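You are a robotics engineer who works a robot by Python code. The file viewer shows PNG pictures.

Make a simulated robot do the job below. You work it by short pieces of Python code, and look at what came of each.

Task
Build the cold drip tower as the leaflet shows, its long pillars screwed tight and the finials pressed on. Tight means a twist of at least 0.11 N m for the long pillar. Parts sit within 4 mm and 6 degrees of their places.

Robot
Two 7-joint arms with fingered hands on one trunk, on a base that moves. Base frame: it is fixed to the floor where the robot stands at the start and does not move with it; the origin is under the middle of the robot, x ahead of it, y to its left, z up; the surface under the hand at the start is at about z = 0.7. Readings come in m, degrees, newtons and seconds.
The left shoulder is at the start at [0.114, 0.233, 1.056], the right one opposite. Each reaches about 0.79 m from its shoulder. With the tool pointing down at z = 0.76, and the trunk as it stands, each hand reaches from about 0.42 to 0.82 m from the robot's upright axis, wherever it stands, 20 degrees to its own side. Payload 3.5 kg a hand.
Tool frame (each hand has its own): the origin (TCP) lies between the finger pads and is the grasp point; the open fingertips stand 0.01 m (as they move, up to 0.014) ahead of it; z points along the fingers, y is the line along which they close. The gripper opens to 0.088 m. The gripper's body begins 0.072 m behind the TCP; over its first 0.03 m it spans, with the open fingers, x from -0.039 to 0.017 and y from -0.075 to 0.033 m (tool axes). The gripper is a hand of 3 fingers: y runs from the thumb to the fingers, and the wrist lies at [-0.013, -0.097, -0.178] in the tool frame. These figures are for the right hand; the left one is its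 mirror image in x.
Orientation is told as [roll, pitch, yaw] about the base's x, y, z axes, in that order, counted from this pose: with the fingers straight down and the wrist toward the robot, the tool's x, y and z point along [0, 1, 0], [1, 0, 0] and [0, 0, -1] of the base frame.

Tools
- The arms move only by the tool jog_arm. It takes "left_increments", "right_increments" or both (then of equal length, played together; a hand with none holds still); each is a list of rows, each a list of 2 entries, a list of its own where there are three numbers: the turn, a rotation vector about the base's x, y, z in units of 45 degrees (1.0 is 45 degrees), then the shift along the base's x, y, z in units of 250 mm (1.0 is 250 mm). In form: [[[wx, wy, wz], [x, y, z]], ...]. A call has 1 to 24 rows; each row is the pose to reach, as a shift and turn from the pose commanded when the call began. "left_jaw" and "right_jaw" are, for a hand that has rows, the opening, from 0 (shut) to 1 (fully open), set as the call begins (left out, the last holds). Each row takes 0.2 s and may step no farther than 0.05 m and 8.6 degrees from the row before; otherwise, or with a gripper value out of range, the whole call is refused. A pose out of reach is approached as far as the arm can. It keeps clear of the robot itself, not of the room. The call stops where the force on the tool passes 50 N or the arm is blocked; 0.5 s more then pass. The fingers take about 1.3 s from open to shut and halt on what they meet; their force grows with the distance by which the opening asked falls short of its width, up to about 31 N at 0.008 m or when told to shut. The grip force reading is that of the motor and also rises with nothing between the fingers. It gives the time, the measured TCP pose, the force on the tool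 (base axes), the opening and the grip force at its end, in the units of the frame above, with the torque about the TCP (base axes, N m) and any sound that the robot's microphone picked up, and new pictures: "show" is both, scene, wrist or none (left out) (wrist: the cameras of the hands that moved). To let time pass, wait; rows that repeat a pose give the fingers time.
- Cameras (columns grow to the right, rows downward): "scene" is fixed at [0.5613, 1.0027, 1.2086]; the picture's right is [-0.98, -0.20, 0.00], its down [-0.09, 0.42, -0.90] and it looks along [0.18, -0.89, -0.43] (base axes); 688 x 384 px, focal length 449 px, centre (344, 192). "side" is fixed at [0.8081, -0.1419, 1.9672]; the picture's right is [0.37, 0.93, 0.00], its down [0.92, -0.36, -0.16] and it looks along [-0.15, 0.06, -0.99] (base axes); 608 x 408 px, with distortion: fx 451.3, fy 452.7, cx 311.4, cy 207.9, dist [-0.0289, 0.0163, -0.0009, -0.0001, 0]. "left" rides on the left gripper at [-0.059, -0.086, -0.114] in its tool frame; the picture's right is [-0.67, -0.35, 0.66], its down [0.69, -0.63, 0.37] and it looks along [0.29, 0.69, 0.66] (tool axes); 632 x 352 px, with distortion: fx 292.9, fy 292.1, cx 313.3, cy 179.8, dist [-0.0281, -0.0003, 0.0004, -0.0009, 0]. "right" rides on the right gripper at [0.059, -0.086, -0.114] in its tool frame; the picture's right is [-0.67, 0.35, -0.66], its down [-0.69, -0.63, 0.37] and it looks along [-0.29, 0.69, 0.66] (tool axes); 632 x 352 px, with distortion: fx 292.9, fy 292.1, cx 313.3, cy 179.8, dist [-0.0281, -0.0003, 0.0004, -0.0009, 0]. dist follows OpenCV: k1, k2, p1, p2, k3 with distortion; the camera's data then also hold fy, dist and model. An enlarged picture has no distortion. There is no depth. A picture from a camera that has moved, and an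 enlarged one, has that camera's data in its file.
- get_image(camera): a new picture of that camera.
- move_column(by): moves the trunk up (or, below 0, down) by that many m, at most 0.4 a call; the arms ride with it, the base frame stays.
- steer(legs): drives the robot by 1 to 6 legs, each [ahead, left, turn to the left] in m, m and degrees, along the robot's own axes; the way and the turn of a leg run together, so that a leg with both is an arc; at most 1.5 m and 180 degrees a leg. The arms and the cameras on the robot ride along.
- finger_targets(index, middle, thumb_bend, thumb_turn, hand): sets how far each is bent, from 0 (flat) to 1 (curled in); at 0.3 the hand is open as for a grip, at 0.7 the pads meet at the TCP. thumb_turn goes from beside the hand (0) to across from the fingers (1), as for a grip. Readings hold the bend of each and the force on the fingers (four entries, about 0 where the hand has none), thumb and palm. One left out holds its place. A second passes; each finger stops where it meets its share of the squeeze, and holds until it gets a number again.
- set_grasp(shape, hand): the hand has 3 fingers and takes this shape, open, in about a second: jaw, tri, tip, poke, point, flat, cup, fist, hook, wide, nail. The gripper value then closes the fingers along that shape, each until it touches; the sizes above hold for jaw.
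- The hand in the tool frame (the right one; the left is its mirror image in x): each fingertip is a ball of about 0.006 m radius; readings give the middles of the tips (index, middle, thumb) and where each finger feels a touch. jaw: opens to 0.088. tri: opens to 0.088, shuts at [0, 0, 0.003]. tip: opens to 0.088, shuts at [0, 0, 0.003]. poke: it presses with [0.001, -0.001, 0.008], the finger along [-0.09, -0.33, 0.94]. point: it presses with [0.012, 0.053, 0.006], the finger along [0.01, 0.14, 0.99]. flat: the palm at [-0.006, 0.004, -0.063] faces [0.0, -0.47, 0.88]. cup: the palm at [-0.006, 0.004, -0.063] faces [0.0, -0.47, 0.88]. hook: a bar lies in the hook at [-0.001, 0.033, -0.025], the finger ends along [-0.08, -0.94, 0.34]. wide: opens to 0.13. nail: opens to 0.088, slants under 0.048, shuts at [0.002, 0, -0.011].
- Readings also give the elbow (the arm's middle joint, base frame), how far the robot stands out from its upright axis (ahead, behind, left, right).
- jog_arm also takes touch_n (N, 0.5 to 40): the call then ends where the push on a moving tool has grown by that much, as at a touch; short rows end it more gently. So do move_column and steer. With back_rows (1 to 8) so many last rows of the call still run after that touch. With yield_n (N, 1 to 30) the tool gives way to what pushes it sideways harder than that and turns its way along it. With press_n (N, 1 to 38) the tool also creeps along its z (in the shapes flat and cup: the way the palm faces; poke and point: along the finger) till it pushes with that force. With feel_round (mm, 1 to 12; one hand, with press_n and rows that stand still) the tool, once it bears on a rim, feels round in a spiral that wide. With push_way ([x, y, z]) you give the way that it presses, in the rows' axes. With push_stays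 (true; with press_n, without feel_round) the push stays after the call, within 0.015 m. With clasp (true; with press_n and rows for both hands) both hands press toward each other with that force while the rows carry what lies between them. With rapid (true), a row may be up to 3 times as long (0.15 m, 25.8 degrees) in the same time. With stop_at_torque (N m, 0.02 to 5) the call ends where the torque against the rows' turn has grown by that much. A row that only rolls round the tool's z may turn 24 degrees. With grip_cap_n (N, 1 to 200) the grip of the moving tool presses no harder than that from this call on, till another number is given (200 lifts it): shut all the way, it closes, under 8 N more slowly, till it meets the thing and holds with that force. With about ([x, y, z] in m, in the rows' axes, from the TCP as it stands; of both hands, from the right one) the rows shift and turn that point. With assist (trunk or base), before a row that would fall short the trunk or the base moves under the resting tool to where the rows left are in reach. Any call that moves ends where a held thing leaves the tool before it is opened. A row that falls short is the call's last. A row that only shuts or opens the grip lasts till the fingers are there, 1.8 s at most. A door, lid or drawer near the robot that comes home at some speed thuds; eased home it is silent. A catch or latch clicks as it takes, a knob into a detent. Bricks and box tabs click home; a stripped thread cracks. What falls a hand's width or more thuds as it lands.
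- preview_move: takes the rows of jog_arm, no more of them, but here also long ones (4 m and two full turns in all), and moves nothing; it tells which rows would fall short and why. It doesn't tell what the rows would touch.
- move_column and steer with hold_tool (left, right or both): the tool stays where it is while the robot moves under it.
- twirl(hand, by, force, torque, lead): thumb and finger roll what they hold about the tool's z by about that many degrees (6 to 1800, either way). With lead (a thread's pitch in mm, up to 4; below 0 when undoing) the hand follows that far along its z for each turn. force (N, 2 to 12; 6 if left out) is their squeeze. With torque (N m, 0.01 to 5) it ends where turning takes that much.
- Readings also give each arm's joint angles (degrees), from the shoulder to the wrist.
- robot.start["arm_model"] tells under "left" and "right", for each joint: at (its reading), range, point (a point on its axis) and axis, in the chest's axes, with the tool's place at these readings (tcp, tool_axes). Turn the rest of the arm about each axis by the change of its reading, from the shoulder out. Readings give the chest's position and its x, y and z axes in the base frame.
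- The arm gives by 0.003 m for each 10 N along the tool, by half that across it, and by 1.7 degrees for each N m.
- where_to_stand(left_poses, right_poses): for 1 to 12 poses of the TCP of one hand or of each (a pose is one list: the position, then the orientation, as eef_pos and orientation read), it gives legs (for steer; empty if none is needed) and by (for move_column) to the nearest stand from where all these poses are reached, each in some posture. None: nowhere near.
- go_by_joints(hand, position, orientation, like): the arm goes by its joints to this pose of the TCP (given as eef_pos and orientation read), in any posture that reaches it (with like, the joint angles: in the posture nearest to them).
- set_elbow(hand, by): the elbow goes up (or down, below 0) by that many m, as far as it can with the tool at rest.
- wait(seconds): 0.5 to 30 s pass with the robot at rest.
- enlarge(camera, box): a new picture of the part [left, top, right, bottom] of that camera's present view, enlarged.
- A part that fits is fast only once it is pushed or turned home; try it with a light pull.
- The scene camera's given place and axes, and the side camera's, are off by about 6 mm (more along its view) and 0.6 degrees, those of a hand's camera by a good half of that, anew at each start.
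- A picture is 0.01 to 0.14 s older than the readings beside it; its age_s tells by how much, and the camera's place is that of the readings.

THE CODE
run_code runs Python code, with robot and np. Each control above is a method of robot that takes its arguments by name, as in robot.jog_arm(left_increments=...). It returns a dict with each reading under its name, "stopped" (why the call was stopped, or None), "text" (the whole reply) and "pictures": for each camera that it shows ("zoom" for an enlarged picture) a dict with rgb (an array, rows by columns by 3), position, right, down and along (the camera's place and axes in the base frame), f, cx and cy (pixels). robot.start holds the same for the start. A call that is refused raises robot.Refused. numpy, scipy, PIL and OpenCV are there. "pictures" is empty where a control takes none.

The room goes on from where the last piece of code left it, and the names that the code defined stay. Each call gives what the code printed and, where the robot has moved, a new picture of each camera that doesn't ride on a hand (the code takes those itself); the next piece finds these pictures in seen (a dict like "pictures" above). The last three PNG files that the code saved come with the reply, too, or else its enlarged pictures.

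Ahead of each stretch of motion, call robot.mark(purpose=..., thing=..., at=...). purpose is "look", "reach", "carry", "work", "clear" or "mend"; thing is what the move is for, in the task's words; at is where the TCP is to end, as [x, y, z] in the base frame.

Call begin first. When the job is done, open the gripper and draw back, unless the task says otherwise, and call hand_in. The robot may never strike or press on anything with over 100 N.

Request:
begin()

```text
The code runs in /workdir/runs/start0.
time: 0.0
left_eef_pos: [0.4766, 0.077, 0.994]
left_orientation: [-0.1, 0.1, -0.1]
left_wrist_force: [1.2, 0.3, -0.2]
left_moment: [-0.01, 0.0, 0.02]
left_opening: 0.0876
left_gripper_force: 0.2
left_shape: jaw
left_bend: [0.3, 0.3, 0.3, 0.97]
left_finger forces: [0.0, 0.0, 0.0, 0.0, 0.0, 0.0]
left_fingertips: [[-0.0049, 0.0495, 0.0018], [0.0092, 0.05, 0.0034], [-0.0001, -0.0501, 0.001]]
left_joint angles: [103.3, 55.1, -54.9, 125.5, 116.9, -129.1, 134.4]
left_elbow: [0.3801, 0.369, 1.1067]
right_eef_pos: [0.4077, -0.3852, 1.0317]
right_orientation: [0.0, 0.2, 0.0]
right_wrist_force: [-0.5, 0.7, 1.8]
right_moment: [-0.02, -0.03, -0.02]
right_opening: 0.0873
right_gripper_force: 0.1
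right_shape: jaw
right_bend: [0.3, 0.3, 0.3, 0.97]
right_finger forces: [0.0, 0.1, 0.0, 0.0, 0.0, 0.0]
right_fingertips: [[0.0047, 0.0484, 0.0018], [-0.0081, 0.0501, 0.0032], [-0.0004, -0.0495, 0.0016]]
right_joint angles: [60.5, 143.8, -38.6, 128.9, -72.8, 51.5, -172.6]
right_elbow: [0.025, -0.4497, 1.2455]
trunk travel left (down, up): [-0.134, 0.321]
robot x, y, heading: [-0.0012, 0.0025, 0.2]
stands out: [0.541, 0.237, 0.435, 0.522]
chest position: [0.0541, -0.0011, 1.0474]
chest axes: [[0.9626, 0.0002, -0.2708], [0.0, 1.0, 0.0008], [0.2708, -0.0008, 0.9626]]
at 0 s; pictures: scene, side
```

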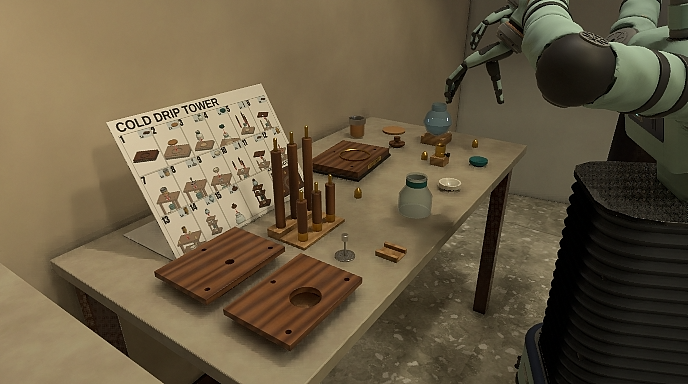

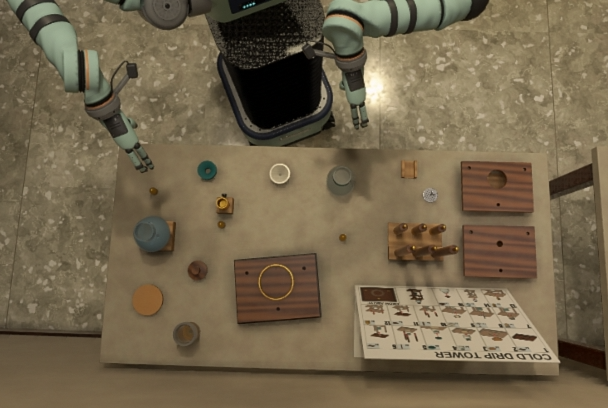

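```python
from PIL import Image
import numpy as np
print(robot.start.keys())
print(robot.start['arm_model'])
r=robot.enlarge(camera='scene',box=[100,75,300,265])
z=r['pictures']['zoom']; print(z['rgb'].shape,{k:v for k,v in z.items() if k!='rgb'})
Image.fromarray(z['rgb']).save('leaf.png')
r=robot.enlarge(camera='side',box=[350,275,565,375])
z=r['pictures']['zoom']; print(z['rgb'].shape)
Image.fromarray(z['rgb']).rotate(180).save('leaf2.png')
```

```text
dict_keys(['stopped', 'text', 'time', 'left_eef_pos', 'left_orientation', 'left_wrist_force', 'left_moment', 'left_opening', 'left_gripper_force', 'left_shape', 'left_bend', 'left_finger forces', 'left_fingertips', 'left_joint angles', 'left_elbow', 'right_eef_pos', 'right_orientation', 'right_wrist_force', 'right_moment', 'right_opening', 'right_gripper_force', 'right_shape', 'right_bend', 'right_finger forces', 'right_fingertips', 'right_joint angles', 'right_elbow', 'trunk travel left (down, up)', 'robot x, y, heading', 'stands out', 'chest position', 'chest axes', 'pictures', 'arm_model'])
{'left': {'at': [103.3, 55.05, -54.91, 125.51, 116.89, -129.15, 134.4], 'range': [[-66.0, 170.0], [-23.0, 147.0], [-147.0, 147.0], [2.0, 144.0], [-164.0, 164.0], [-164.0, 164.0], [-172.0, 172.0]], 'point': [[0.0364, 0.1739, 0.0004], [0.0557, 0.234, 0.0238], [0.125, 0.2822, 0.056], [0.297, 0.3709, 0.1444], [0.3066, 0.2806, 0.1754], [0.2762, 0.0913, 0.2073], [0.32, 0.0913, 0.174]], 'axis': [[0.0008, -0.9556, -0.2948], [-0.2332, -0.2868, 0.9292], [-0.7672, -0.5328, -0.357], [0.5342, -0.2229, -0.8154], [0.1567, 0.974, -0.1636], [-0.7724, 0.6057, -0.1914], [-0.7969, 0.0005, 0.6042]], 'slides': [False, False, False, False, False, False, False], 'tcp': [0.4179, 0.0785, 0.0626], 'tool_axes': [[0.0, 1.0, -0.0009], [0.9621, 0.0003, 0.2728],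 [0.2728, -0.0009, -0.9621]]}, 'right': {'at': [60.51, 143.85, -38.64, 128.91, -72.85, 51.51, -172.59], 'range': [[-66.0, 170.0], [-23.0, 147.0], [-147.0, 147.0], [2.0, 144.0], [-164.0, 164.0], [-164.0, 164.0], [-172.0, 172.0]], 'point': [[0.0363, -0.1722, 0.0006], [0.0536, -0.2366, 0.0104], [0.0065, -0.2979, 0.0571], [-0.0798, -0.4476, 0.1812], [0.0116, -0.4442, 0.2102], [0.1991, -0.3958, 0.2268], [0.2429, -0.3958, 0.1936]], 'axis': [[-0.0012, -0.9551, 0.2963], [-0.4896, -0.2578, -0.833], [-0.5215, -0.679, 0.5167], [-0.2401, 0.6979, 0.6748], [0.9647, 0.2492, 0.0855], [0.3314, 0.8584, -0.3915], [0.7968, -0.0005, -0.6043]], 'slides': [False, False, False, False, False, False, False], 'tcp': [0.3408, -0.3832, 0.0822], 'tool_axes': [[0.0004, 1.0, -0.0004], [0.9621, -0.0003, 0.2727], [0.2727, -0.0005, -0.9621]]}}
(384, 688, 3) {'position': array([0.5613, 1.0027, 1.2086]), 'right': array([-0.9794, -0.202 ,  0.    ]), 'down': array([-0.0865,  0.4195, -0.9036]), 'along': array([ 0.1826, -0.885 , -0.4283]), 'f': 908.3, 'cx': 635.0, 'cy': 236.5, 'age_s': 0.08}
(410, 608, 3)
at 0 s; pictures: leaf.png, leaf2.png
```

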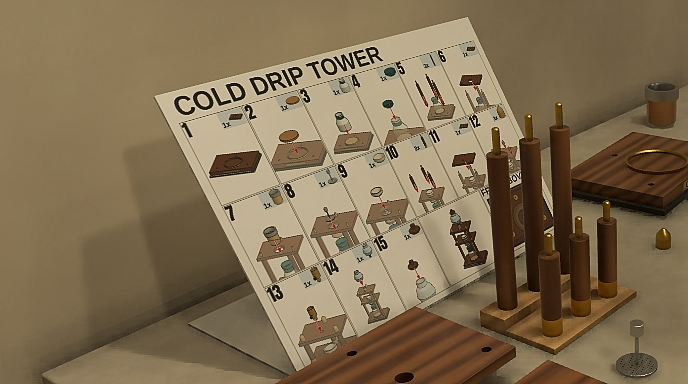

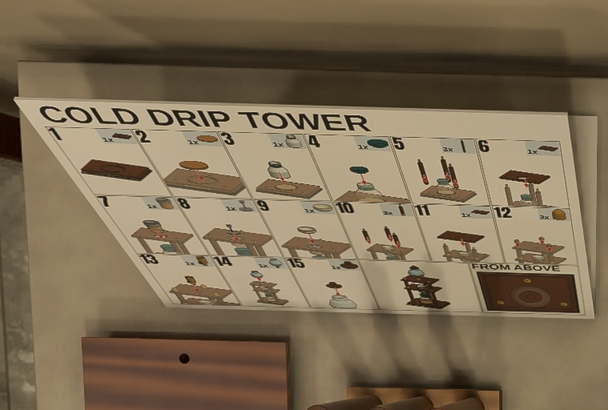

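```python
import cv2
def zoom(cam,box):
    return robot.enlarge(camera=cam,box=[int(b) for b in box])['pictures']['zoom']
def camvec(p): return np.array([p['right'],p['down'],p['along']],float)
def proj(p,X):
    X=np.atleast_2d(X).astype(float)
    c=(X-p['position'])@camvec(p).T
    x=c[:,0]/c[:,2]; y=c[:,1]/c[:,2]
    if 'dist' in p and p['dist'] is not None:
        k1,k2,p1,p2,k3=p['dist']; r2=x*x+y*y; s=1+k1*r2+k2*r2*r2+k3*r2**3
        x,y=x*s+2*p1*x*y+p2*(r2+2*x*x), y*s+p1*(r2+2*y*y)+2*p2*x*y
    return np.c_[p['f']*x+p['cx'],p.get('fy',p['f'])*y+p['cy']]
def ray(p,uv):
    u,v=uv
    x=(u-p['cx'])/p['f']; y=(v-p['cy'])/p.get('fy',p['f'])
    if 'dist' in p and p['dist'] is not None:
        K=np.eye(3)
        x,y=cv2.undistortPoints(np.array([[[x,y]]],float),K,np.array(p['dist'],float))[0,0]
    d=camvec(p).T@np.array([x,y,1.]); return d/np.linalg.norm(d)
def onz(p,uv,z):
    d=ray(p,uv); o=np.array(p['position']); return o+d*(z-o[2])/d[2]
def tri(obs):
    A=np.zeros((3,3));b=np.zeros(3)
    for p,uv in obs:
        d=ray(p,uv);M=np.eye(3)-np.outer(d,d);A+=M;b+=M@p['position']
    X=np.linalg.solve(A,b)
    return X,[float(np.linalg.norm(np.cross(X-p['position'],ray(p,uv)))) for p,uv in obs]
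S0=robot.start['pictures']
for k,p in S0.items(): print(k,{a:b for a,b in p.items() if a!='rgb'})
def mosaic(cam,box,scale=6):
    # returns virtual pinhole cam
    p0=S0[cam]; H,W=p0['rgb'].shape[:2]
    l,t,r,b=box
    V=dict(position=np.array(p0['position']),right=p0['right'],down=p0['down'],along=p0['along'],f=p0['f']*scale,cx=(p0['cx']-l)*scale,cy=(p0['cy']-t)*scale)
    out=np.zeros((int((b-t)*scale),int((r-l)*scale),3),np.float32); wt=np.zeros(out.shape[:2],np.float32)
    tw,th=int(W/scale),int(H/scale)
    nx=max(1,int(np.ceil((r-l+8-8)/(tw-8)))); ny=max(1,int(np.ceil((b-t)/(th-8))))
    for i in range(nx):
        for j in range(ny):
            x0=int(np.clip(l-4+i*(tw-8),0,W-tw)); y0=int(np.clip(t-4+j*(th-8),0,H-th))
            z=zoom(cam,[x0,y0,x0+tw,y0+th])
            Kz=np.array([[z['f'],0,z['cx']],[0,z.get('fy',z['f']),z['cy']],[0,0,1]])
            Kv=np.array([[V['f'],0,V['cx']],[0,V['f'],V['cy']],[0,0,1]])
            Hm=Kv@camvec(V)@camvec(z).T@np.linalg.inv(Kz)
            h,w=z['rgb'].shape[:2]
            m=np.minimum.outer(np.minimum(np.arange(h),np.arange(h)[::-1]),np.minimum(np.arange(w),np.arange(w)[::-1])).astype(np.float32).clip(0,20)
            im=cv2.warpPerspective(z['rgb'].astype(np.float32),Hm,(out.shape[1],out.shape[0]),flags=cv2.INTER_CUBIC)
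            m=cv2.warpPerspective(m,Hm,(out.shape[1],out.shape[0]))
            out+=im*m[...,None]; wt+=m
    V['rgb']=(out/np.maximum(wt,1e-3)[...,None]).clip(0,255).astype(np.uint8)
    return V
def save(im,name):
    if isinstance(im,dict): im=im['rgb']
    Image.fromarray(im).save(name)
A=mosaic('scene',[100,75,300,265]); save(A,'a.png')
B=mosaic('side',[345,275,565,375]); save(B['rgb'][::-1,::-1],'b.png')
```

```text
scene {'position': array([0.5613, 1.0027, 1.2086]), 'right': array([-0.9794, -0.202 ,  0.    ]), 'down': array([-0.0865,  0.4195, -0.9036]), 'along': array([ 0.1826, -0.885 , -0.4283]), 'f': 449.4, 'cx': 344.0, 'cy': 192.0, 'age_s': 0.08}
right {'position': array([ 0.323 , -0.326 ,  1.1446]), 'right': array([ 0.3501, -0.6706,  0.654 ]), 'down': array([-0.63  , -0.6853, -0.3653]), 'along': array([ 0.6932, -0.2842, -0.6623]), 'f': 292.9, 'cx': 313.3, 'cy': 179.8, 'fy': 292.1, 'dist': array([-0.0281, -0.0003,  0.0004, -0.0009,  0.    ]), 'model': 'radial', 'age_s': 0.046}
left {'position': array([0.3912, 0.0172, 1.1067]), 'right': array([-0.3488, -0.6701, -0.6553]), 'down': array([-0.6311,  0.6848, -0.3643]), 'along': array([ 0.6928,  0.2864, -0.6617]), 'f': 292.9, 'cx': 313.3, 'cy': 179.8, 'fy': 292.1, 'dist': array([-0.0281, -0.0003,  0.0004, -0.0009,  0.    ]), 'model': 'radial', 'age_s': 0.046}
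side {'position': array([ 0.8081, -0.1419,  1.9672]), 'right': array([0.3651, 0.931 , 0.    ]), 'down': array([ 0.9186, -0.3603, -0.1622]), 'along': array([-0.151 ,  0.0592, -0.9868]), 'f': 451.3, 'cx': 311.4, 'cy': 207.9, 'fy': 452.7, 'dist': array([-0.0289,  0.0163, -0.0009, -0.0001,  0.    ]), 'model': 'radial', 'age_s': 0.093}
at 0 s; pictures: a.png, b.png
```

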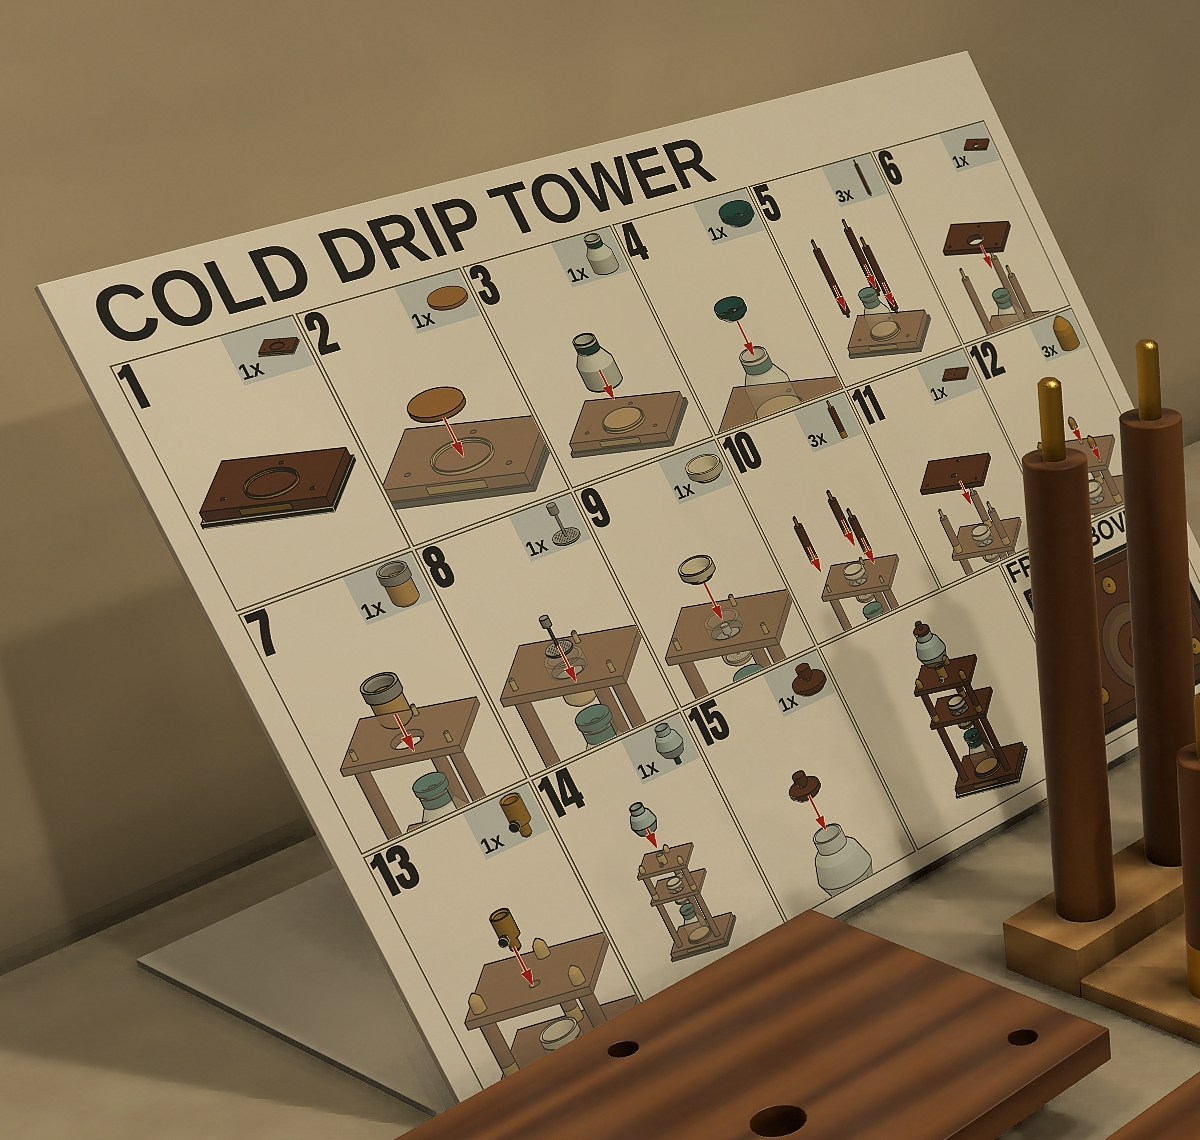

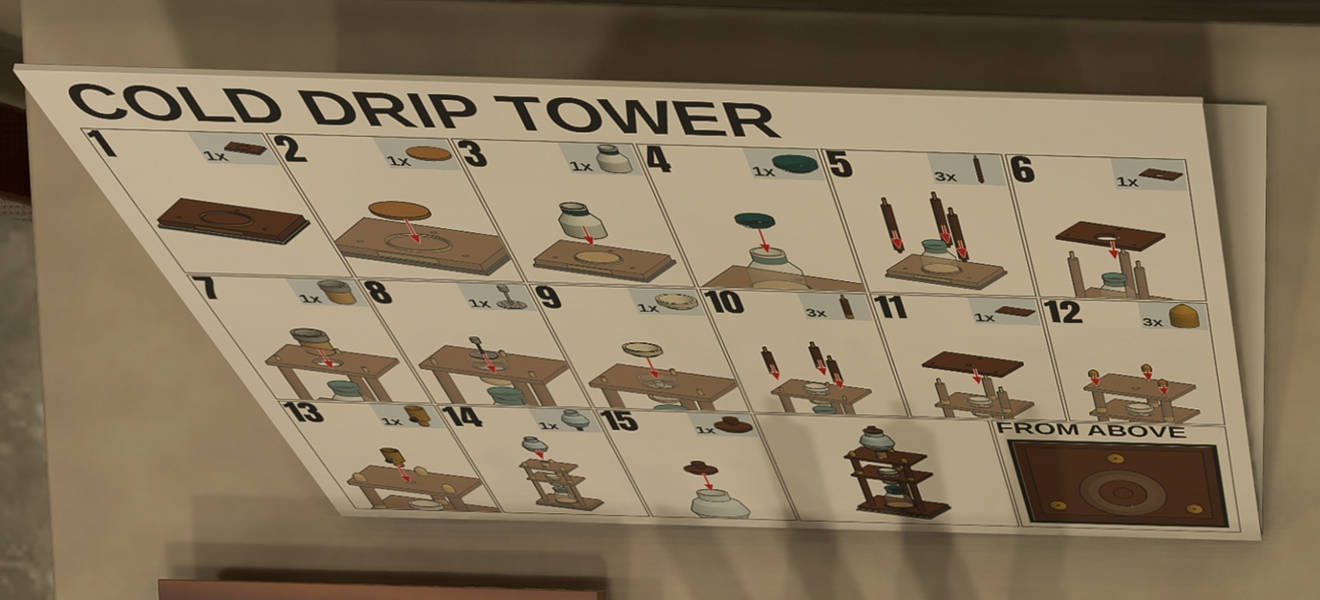

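```python
src=np.float32([[110,366],[985,121],[1150,490+0],[364,857]])
# grid corners: top-left, top-right, (row3 top right hidden) -> use inner points
src=np.float32([[110,366],[985,121],[1003,566],[364,857]]); dst=np.float32([[0,0],[1800,0],[1500,760],[0,760]])
Hm=cv2.getPerspectiveTransform(src,dst)
R=cv2.warpPerspective(A['rgb'],Hm,(1800,1150),flags=cv2.INTER_CUBIC); save(R,'a.png')
T=mosaic('side',[95,140,335,375]); save(T,'b.png')
T2=mosaic('side',[320,140,560,300]); save(T2,'c.png')
```

```text
at 0 s; pictures: a.png, b.png, c.png
```

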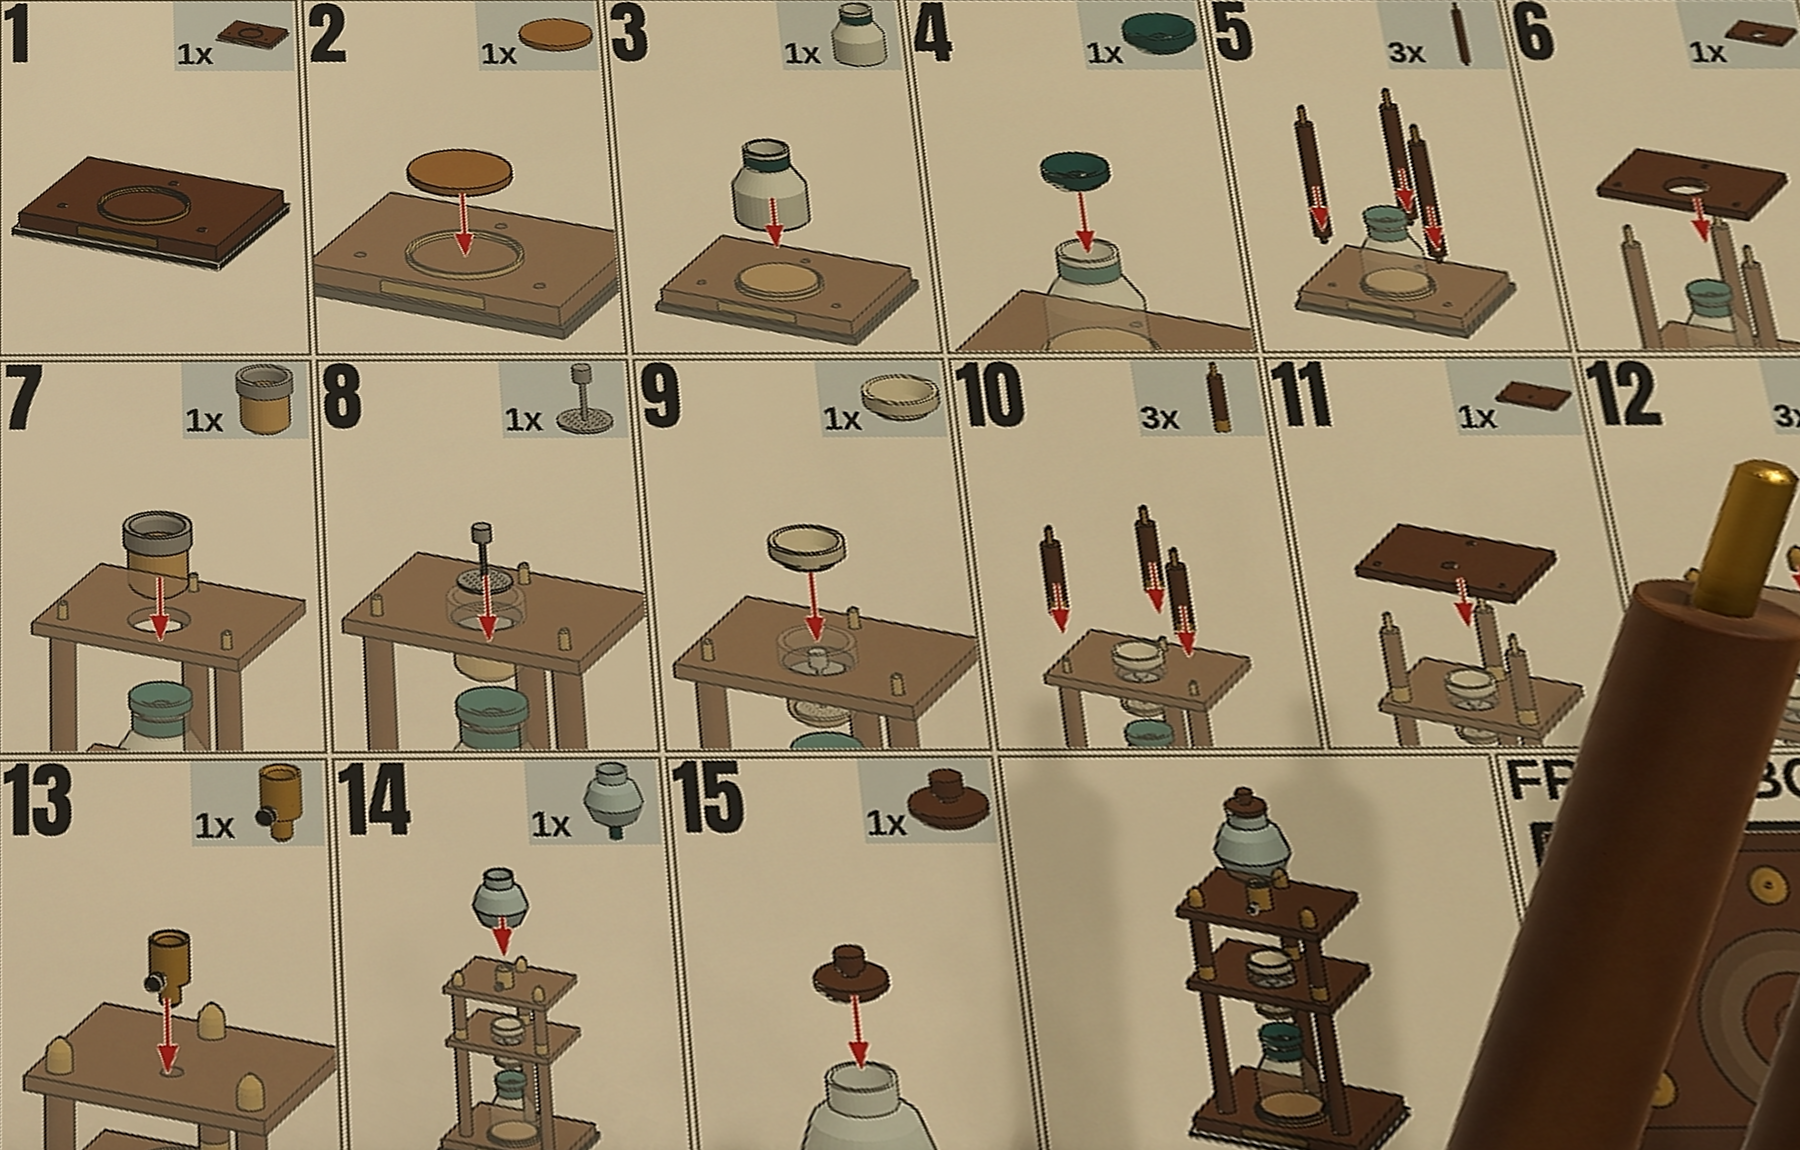

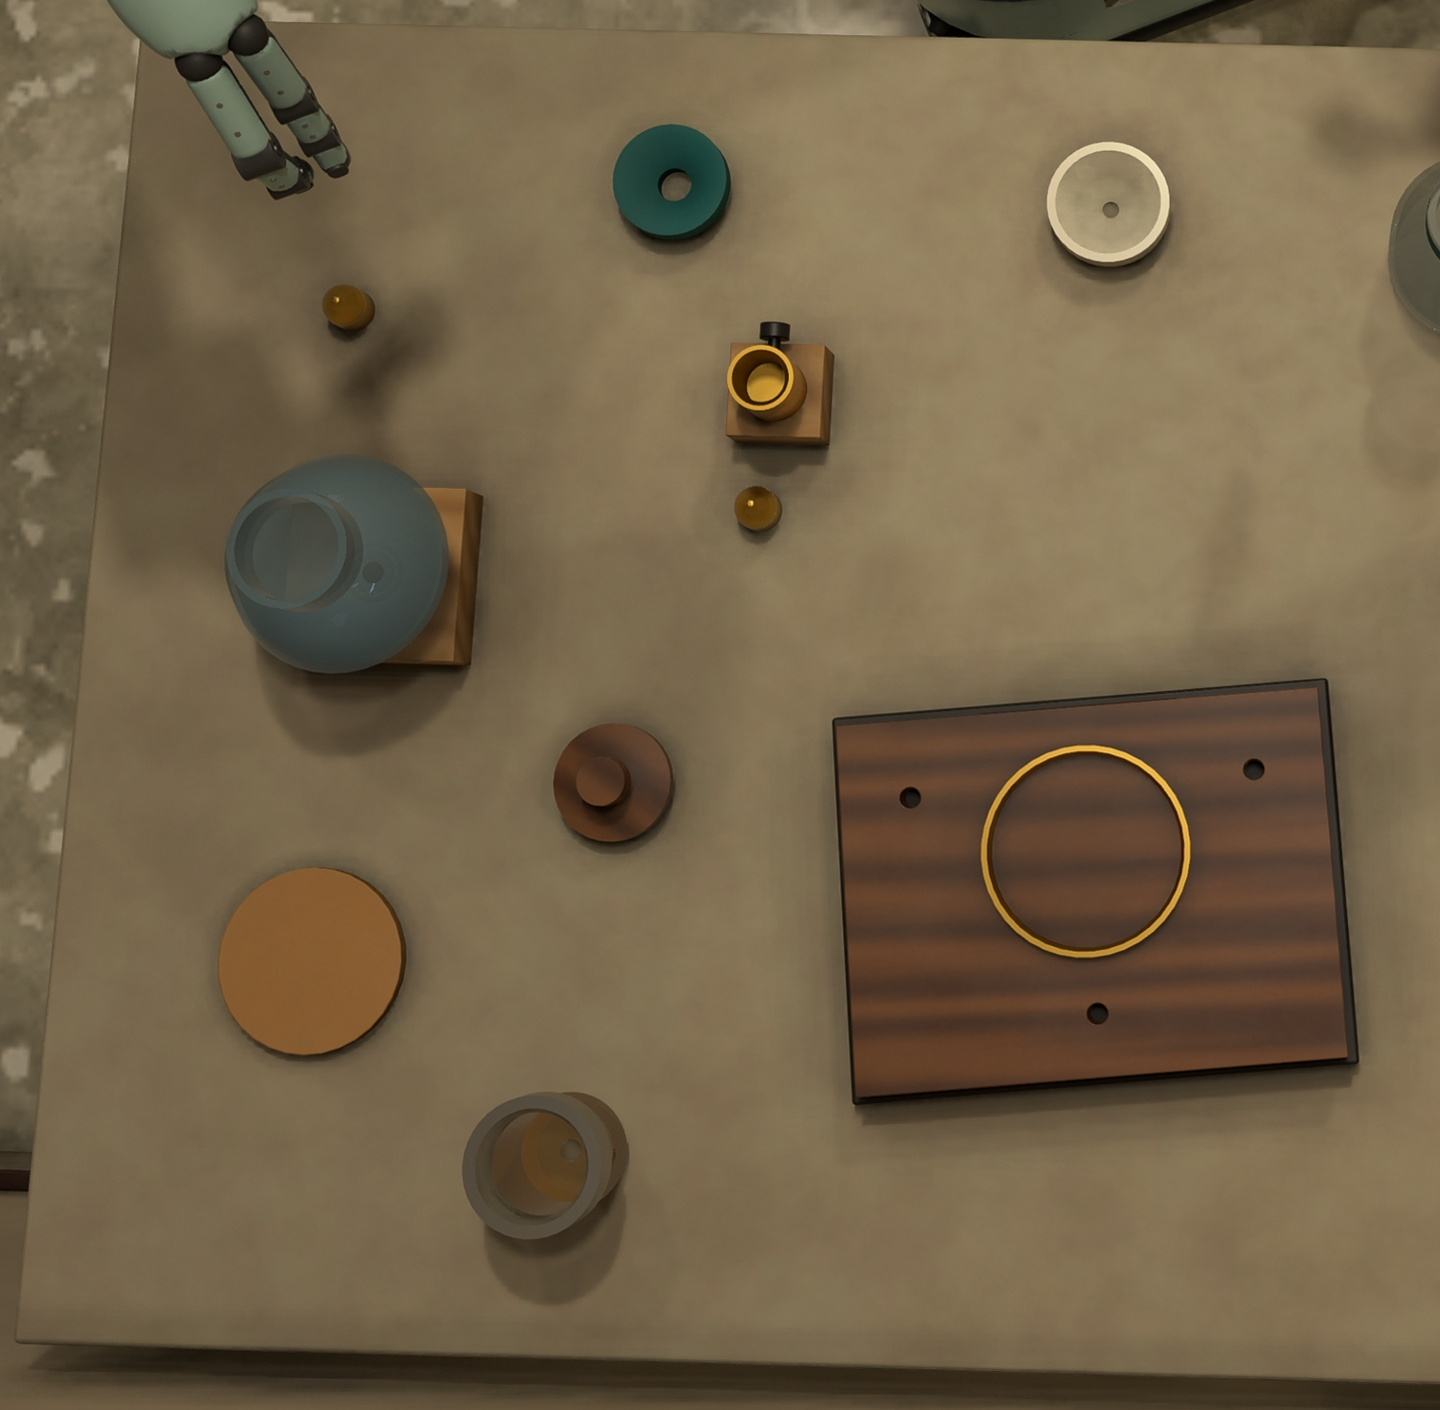

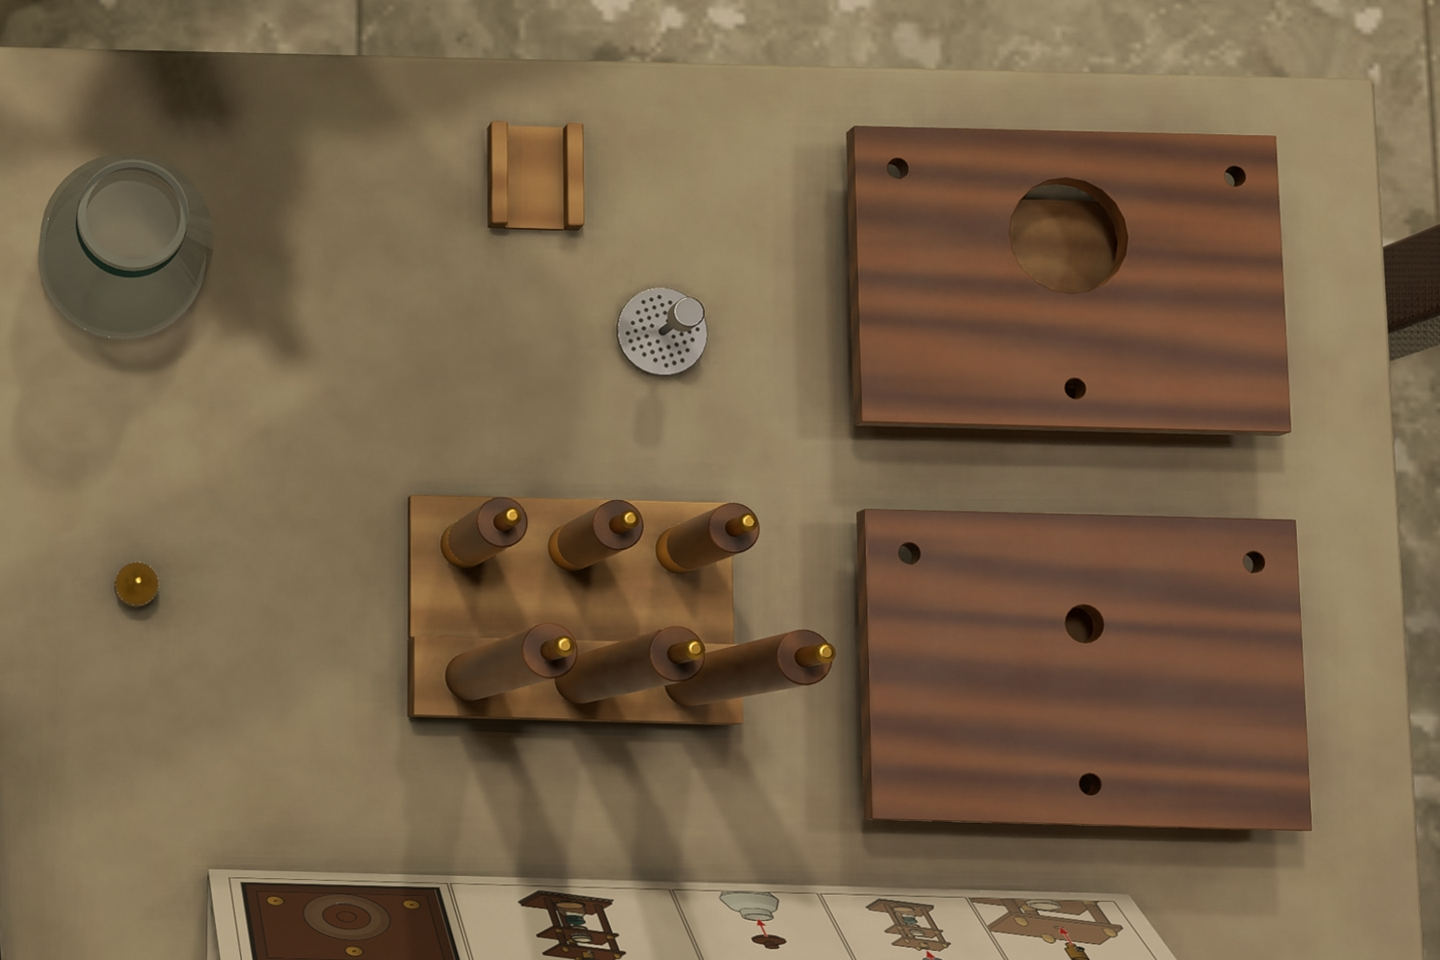

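```python
C1=mosaic('scene',[300,90,520,235]); save(C1,'a.png')
C2=mosaic('scene',[145,115,425,360],scale=5); save(C2,'b.png')
save(np.vstack([robot.get_image(camera='left')['pictures']['left']['rgb'],robot.get_image(camera='right')['pictures']['right']['rgb']]),'c.png')
```

```text
at 0 s; pictures: a.png, b.png, c.png
```

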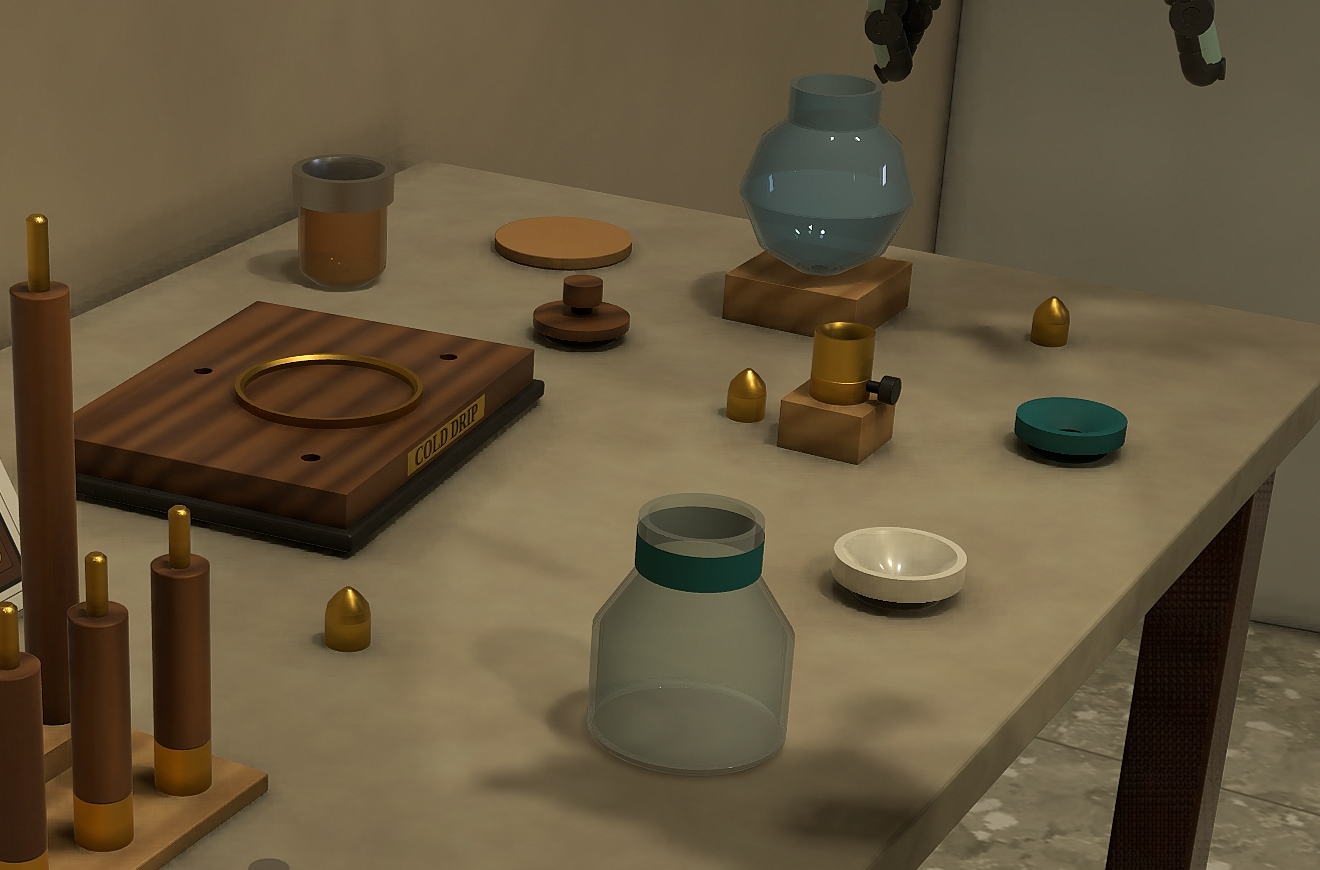

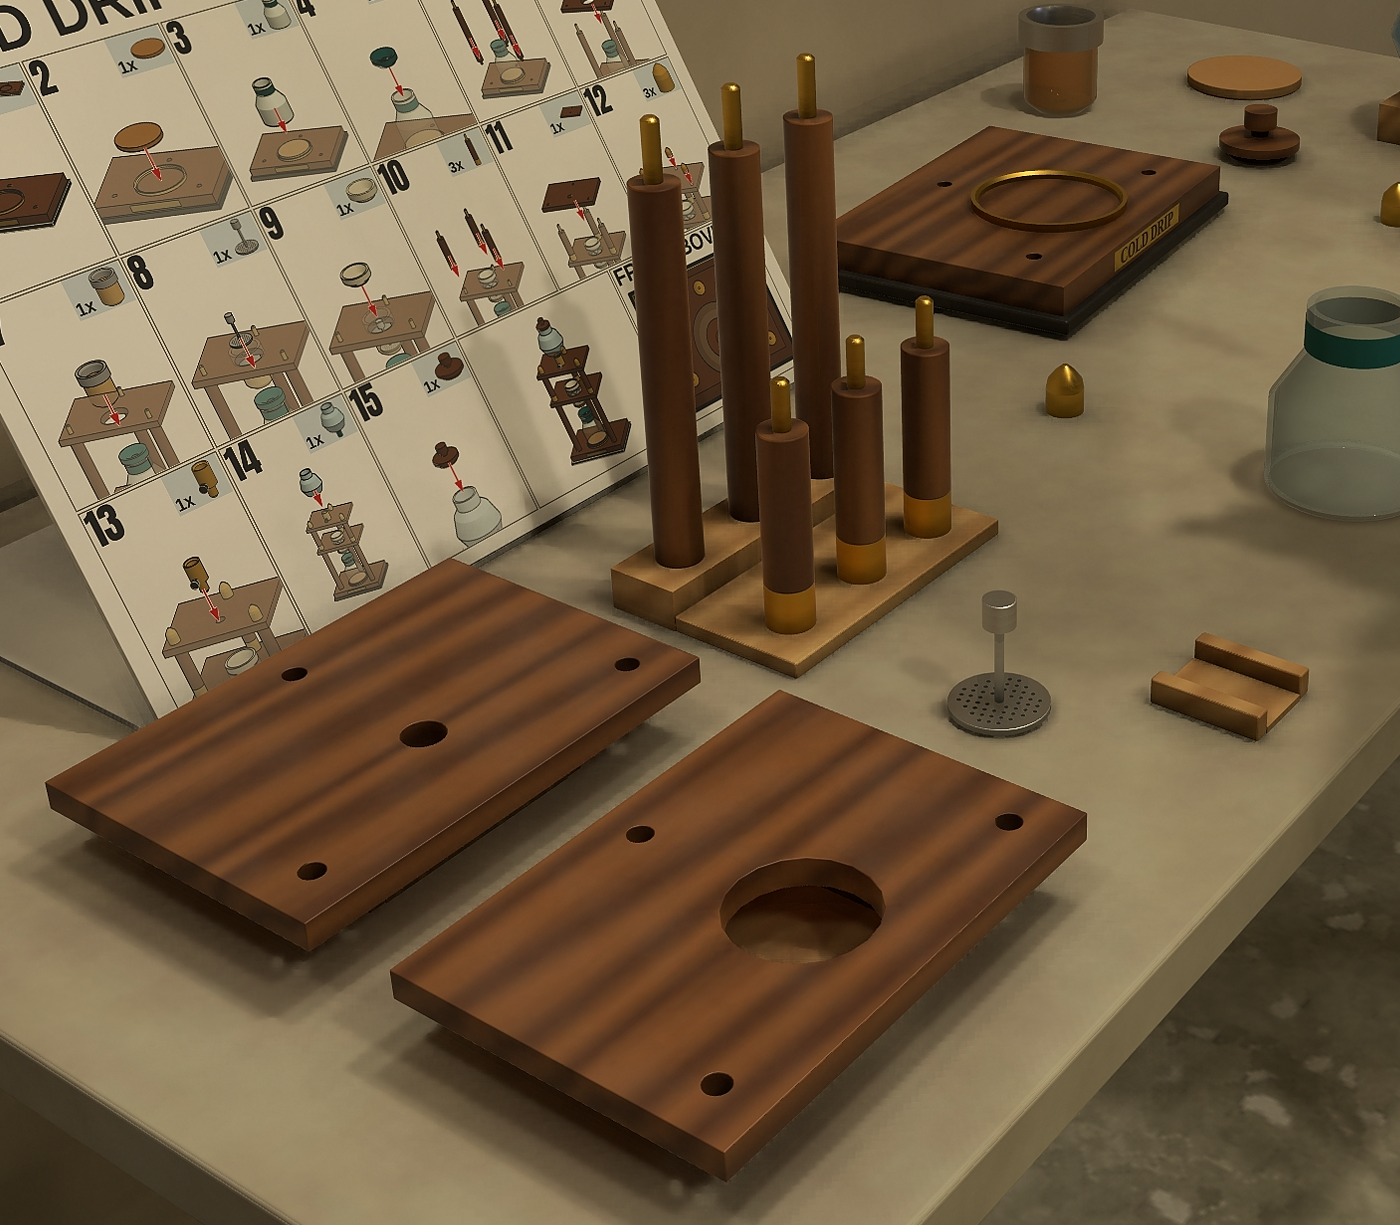

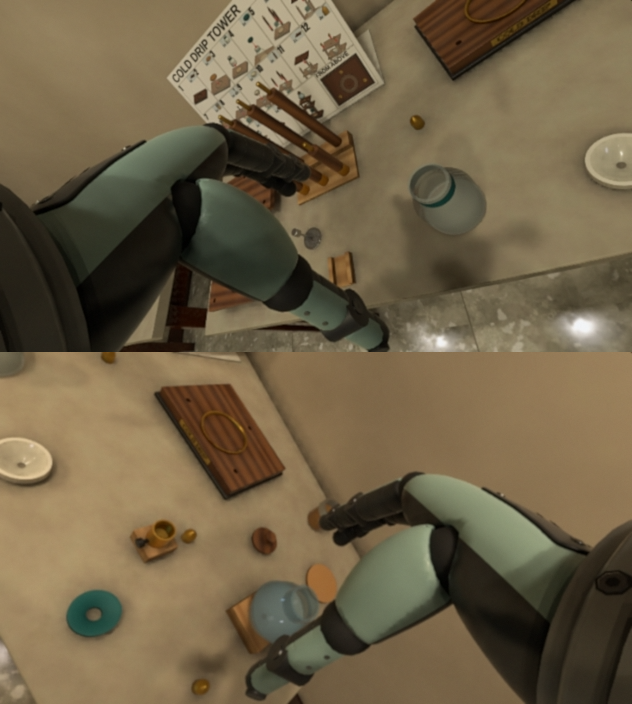

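```python
pts={
'hR':[(T,(910,797)),(C1,(449,356.5))],
'hL':[(T,(1253.5,769)),(C1,(310.5,457.5))],
'hB':[(T,(1097.5,1013)),(C1,(203.5,371))],
'ring':[(T,(1085.5,851)),(C1,(329,387))],
'cork':[(T,(310,960)),(C1,(563.5,238))],
'lidknob':[(T,(600,781)),(C1,(583,282))],
'cuptop':[(T,(531,1165)),(C1,(343.5,168))],
'globetop':[(T,(288,552)),(C1,(836,85))],
'valvetop':[(T,(760,377)),(C1,(844.5,331))],
'teal':[(T,(670,180)),(C1,(1071.5,415))],
'dish':[(T,(1108,202)),(C1,(900,552))],
'carafe':[(T2,(132,214)),(C1,(701.5,518))],
'f1':[(T,(337,303)),(C1,(1053,296))],
'f2':[(T,(753,503)),(C1,(748,368))],
'f3':[(T2,(137,581)),(C1,(348.5,586))],
'L1':[(T2,(564,645)),(C2,(806,56))],
'L2':[(T2,(694,649)),(C2,(730,86))],
'L3':[(T2,(824,652)),(C2,(649.5,117))],
'S1':[(T2,(512,516)),(C2,(924.5,298))],
'S2':[(T2,(630,519)),(C2,(855,337))],
'S3':[(T2,(748,522)),(C2,(780,380))],
'sieve':[(T2,(688,312)),(C2,(999,598))],
'm1':[(T2,(897.5,168)),(C2,(1009,822))],
'm2':[(T2,(1234.5,176)),(C2,(717,1084))],
'm3':[(T2,(1075,388)),(C2,(640,834))],
't1':[(T2,(909,552.5)),(C2,(627,664))],
't2':[(T2,(1253.5,561.5)),(C2,(312,871))],
't3':[(T2,(1090,784)),(C2,(294,674))],
't0':[(T2,(1084,623)),(C2,(424,733.5))],
'mc1':[(T2,(855,126)),(C2,(1087,813))],
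'mc2':[(T2,(1276,136)),(C2,(726,1155))],
'mc3':[(T2,(1291,432)),(C2,(390,972))],
'mc4':[(T2,(862,422)),(C2,(779,690))],
'tc1':[(T2,(865,509)),(C2,(700,657))],
'tc2':[(T2,(1296,520)),(C2,(307,924))],
'tc3':[(T2,(1311,830)),(C2,(45,783))],
'tc4':[(T2,(873,819)),(C2,(449,558))],
}
for k,o in pts.items():
    X,e=tri(o); print(k,X.round(4),np.round(e,4))
```

```text
hR [ 0.7267 -0.2948  0.7357] [0.0054 0.0054]
hL [ 0.771  -0.1462  0.7351] [0.0051 0.0051]
hB [ 0.8459 -0.2498  0.7348] [0.005 0.005]
ring [ 0.7776 -0.2294  0.739 ] [0.005 0.005]
cork [ 0.6954 -0.5758  0.7145] [0.0062 0.0062]
lidknob [ 0.67   -0.4218  0.7384] [0.0061 0.0061]
cuptop [ 0.817  -0.4939  0.7735] [0.0061 0.0061]
globetop [ 0.5437 -0.4899  0.838 ] [0.0056 0.0056]
valvetop [ 0.5295 -0.2899  0.766 ] [0.0065 0.0065]
teal [ 0.4157 -0.303   0.726 ] [0.0063 0.0063]
dish [ 0.5004 -0.1148  0.726 ] [0.0059 0.0059]
carafe [0.5837 0.036  0.7984] [0.0054 0.0054]
f1 [ 0.4169 -0.4651  0.734 ] [0.006 0.006]
f2 [ 0.5755 -0.3165  0.7334] [0.0061 0.0061]
f3 [ 0.7302 -0.016   0.7319] [0.0048 0.0048]
L1 [0.8247 0.1085 0.9238] [0.0036 0.0036]
L2 [0.8441 0.1545 0.9236] [0.0034 0.0034]
L3 [0.863  0.2005 0.924 ] [0.003 0.003]
S1 [0.768  0.1329 0.8266] [0.0038 0.0038]
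S2 [0.7871 0.179  0.8266] [0.0035 0.0035]
S3 [0.8061 0.2251 0.8263] [0.0031 0.0031]
sieve [0.7088 0.2608 0.7582] [0.0039 0.0039]
m1 [0.6805 0.3836 0.7445] [0.0036 0.0036]
m2 [0.7397 0.5267 0.7461] [0.0021 0.0021]
m3 [0.8031 0.416  0.7445] [0.0021 0.0021]
t1 [0.8446 0.3141 0.7434] [0.0026 0.0026]
t2 [0.9039 0.457  0.7443] [0.001 0.001]
t3 [0.9678 0.3458 0.7429] [0.0013 0.0013]
t0 [0.9016 0.374  0.7437] [0.0015 0.0015]
mc1 [0.6551 0.3734 0.7447] [0.0036 0.0036]
mc2 [0.7291 0.5529 0.746 ] [0.0016 0.0016]
mc3 [0.8564 0.4988 0.7444] [0.0009 0.0009]
mc4 [0.7824 0.3192 0.7432] [0.0028 0.0028]
tc1 [0.8191 0.3036 0.7434] [0.0024 0.0024]
tc2 [0.8932 0.4829 0.7445] [0.0003 0.0003]
tc3 [1.0213 0.4285 0.7428] [0.0002 0.0002]
tc4 [0.9472 0.2494 0.7419] [0.002 0.002]
at 0 s; pictures: none, as the robot has not moved
```

```python
def mosaic(cam,box,scale=6):
    p0=robot.get_image(camera=cam)['pictures'][cam]; H,W=p0['rgb'].shape[:2]
    l,t,r,b=box
    V=dict(cam=cam,position=np.array(p0['position']),right=p0['right'],down=p0['down'],along=p0['along'],f=p0['f']*scale,cx=(p0['cx']-l)*scale,cy=(p0['cy']-t)*scale)
    out=np.zeros((int((b-t)*scale),int((r-l)*scale),3),np.float32); wt=np.zeros(out.shape[:2],np.float32)
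    tw,th=int(W/scale),int(H/scale); ov=14
    nx=max(1,int(np.ceil((r-l+ov-ov)/(tw-ov)))); ny=max(1,int(np.ceil((b-t)/(th-ov))))
    Kv=np.array([[V['f'],0,V['cx']],[0,V['f'],V['cy']],[0,0,1]])
    for i in range(nx):
        for j in range(ny):
            x0=int(np.clip(l-ov/2+i*(tw-ov),0,W-tw)); y0=int(np.clip(t-ov/2+j*(th-ov),0,H-th))
            z=zoom(cam,[x0,y0,x0+tw,y0+th])
            Kz=np.array([[z['f'],0,z['cx']],[0,z.get('fy',z['f']),z['cy']],[0,0,1]])
            Hm=Kv@camvec(V)@np.linalg.inv(camvec(z))@np.linalg.inv(Kz)
            h,w=z['rgb'].shape[:2]
            m=np.minimum.outer(np.minimum(np.arange(h),np.arange(h)[::-1]),np.minimum(np.arange(w),np.arange(w)[::-1])).astype(np.float32).clip(0,20)
            im=cv2.warpPerspective(z['rgb'].astype(np.float32),Hm,(out.shape[1],out.shape[0]),flags=cv2.INTER_CUBIC)
            m=cv2.warpPerspective(m,Hm,(out.shape[1],out.shape[0]))
            out+=im*m[...,None]; wt+=m
    V['rgb']=(out/np.maximum(wt,1e-3)[...,None]).clip(0,255).astype(np.uint8)
    return V
for k in ['T','T2','B']: globals()[k]['cam']='side'
for k in ['A','C1','C2']: globals()[k]['cam']='scene'
import time
t=time.time()
HL=mosaic('left',[200,0,632,352],scale=3.5); save(HL,'a.png')
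HR=mosaic('right',[0,0,380,352],scale=4); save(HR,'b.png')
print(time.time()-t)
z=zoom('left',[300,100,405,158]); print({k:v for k,v in z.items() if k!='rgb'},z['rgb'].shape)
z=zoom('side',[100,100,201,168]); print({k:v for k,v in z.items() if k!='rgb'},z['rgb'].shape)
```

```text
37.047263383865356
{'position': array([0.3912, 0.0172, 1.1067]), 'right': array([-0.3488, -0.6701, -0.6553]), 'down': array([-0.6311,  0.6848, -0.3643]), 'along': array([ 0.6928,  0.2864, -0.6617]), 'f': 1752.9, 'cx': 79.7, 'cy': 481.9, 'age_s': 0.046} (351, 632, 3)
{'position': array([ 0.8081, -0.1419,  1.9672]), 'right': array([0.3651, 0.931 , 0.    ]), 'down': array([ 0.9186, -0.3603, -0.1622]), 'along': array([-0.151 ,  0.0592, -0.9868]), 'f': 2686.6, 'cx': 1266.1, 'cy': 645.2, 'age_s': 0.093} (410, 608, 3)
at 0 s; pictures: a.png, b.png
```

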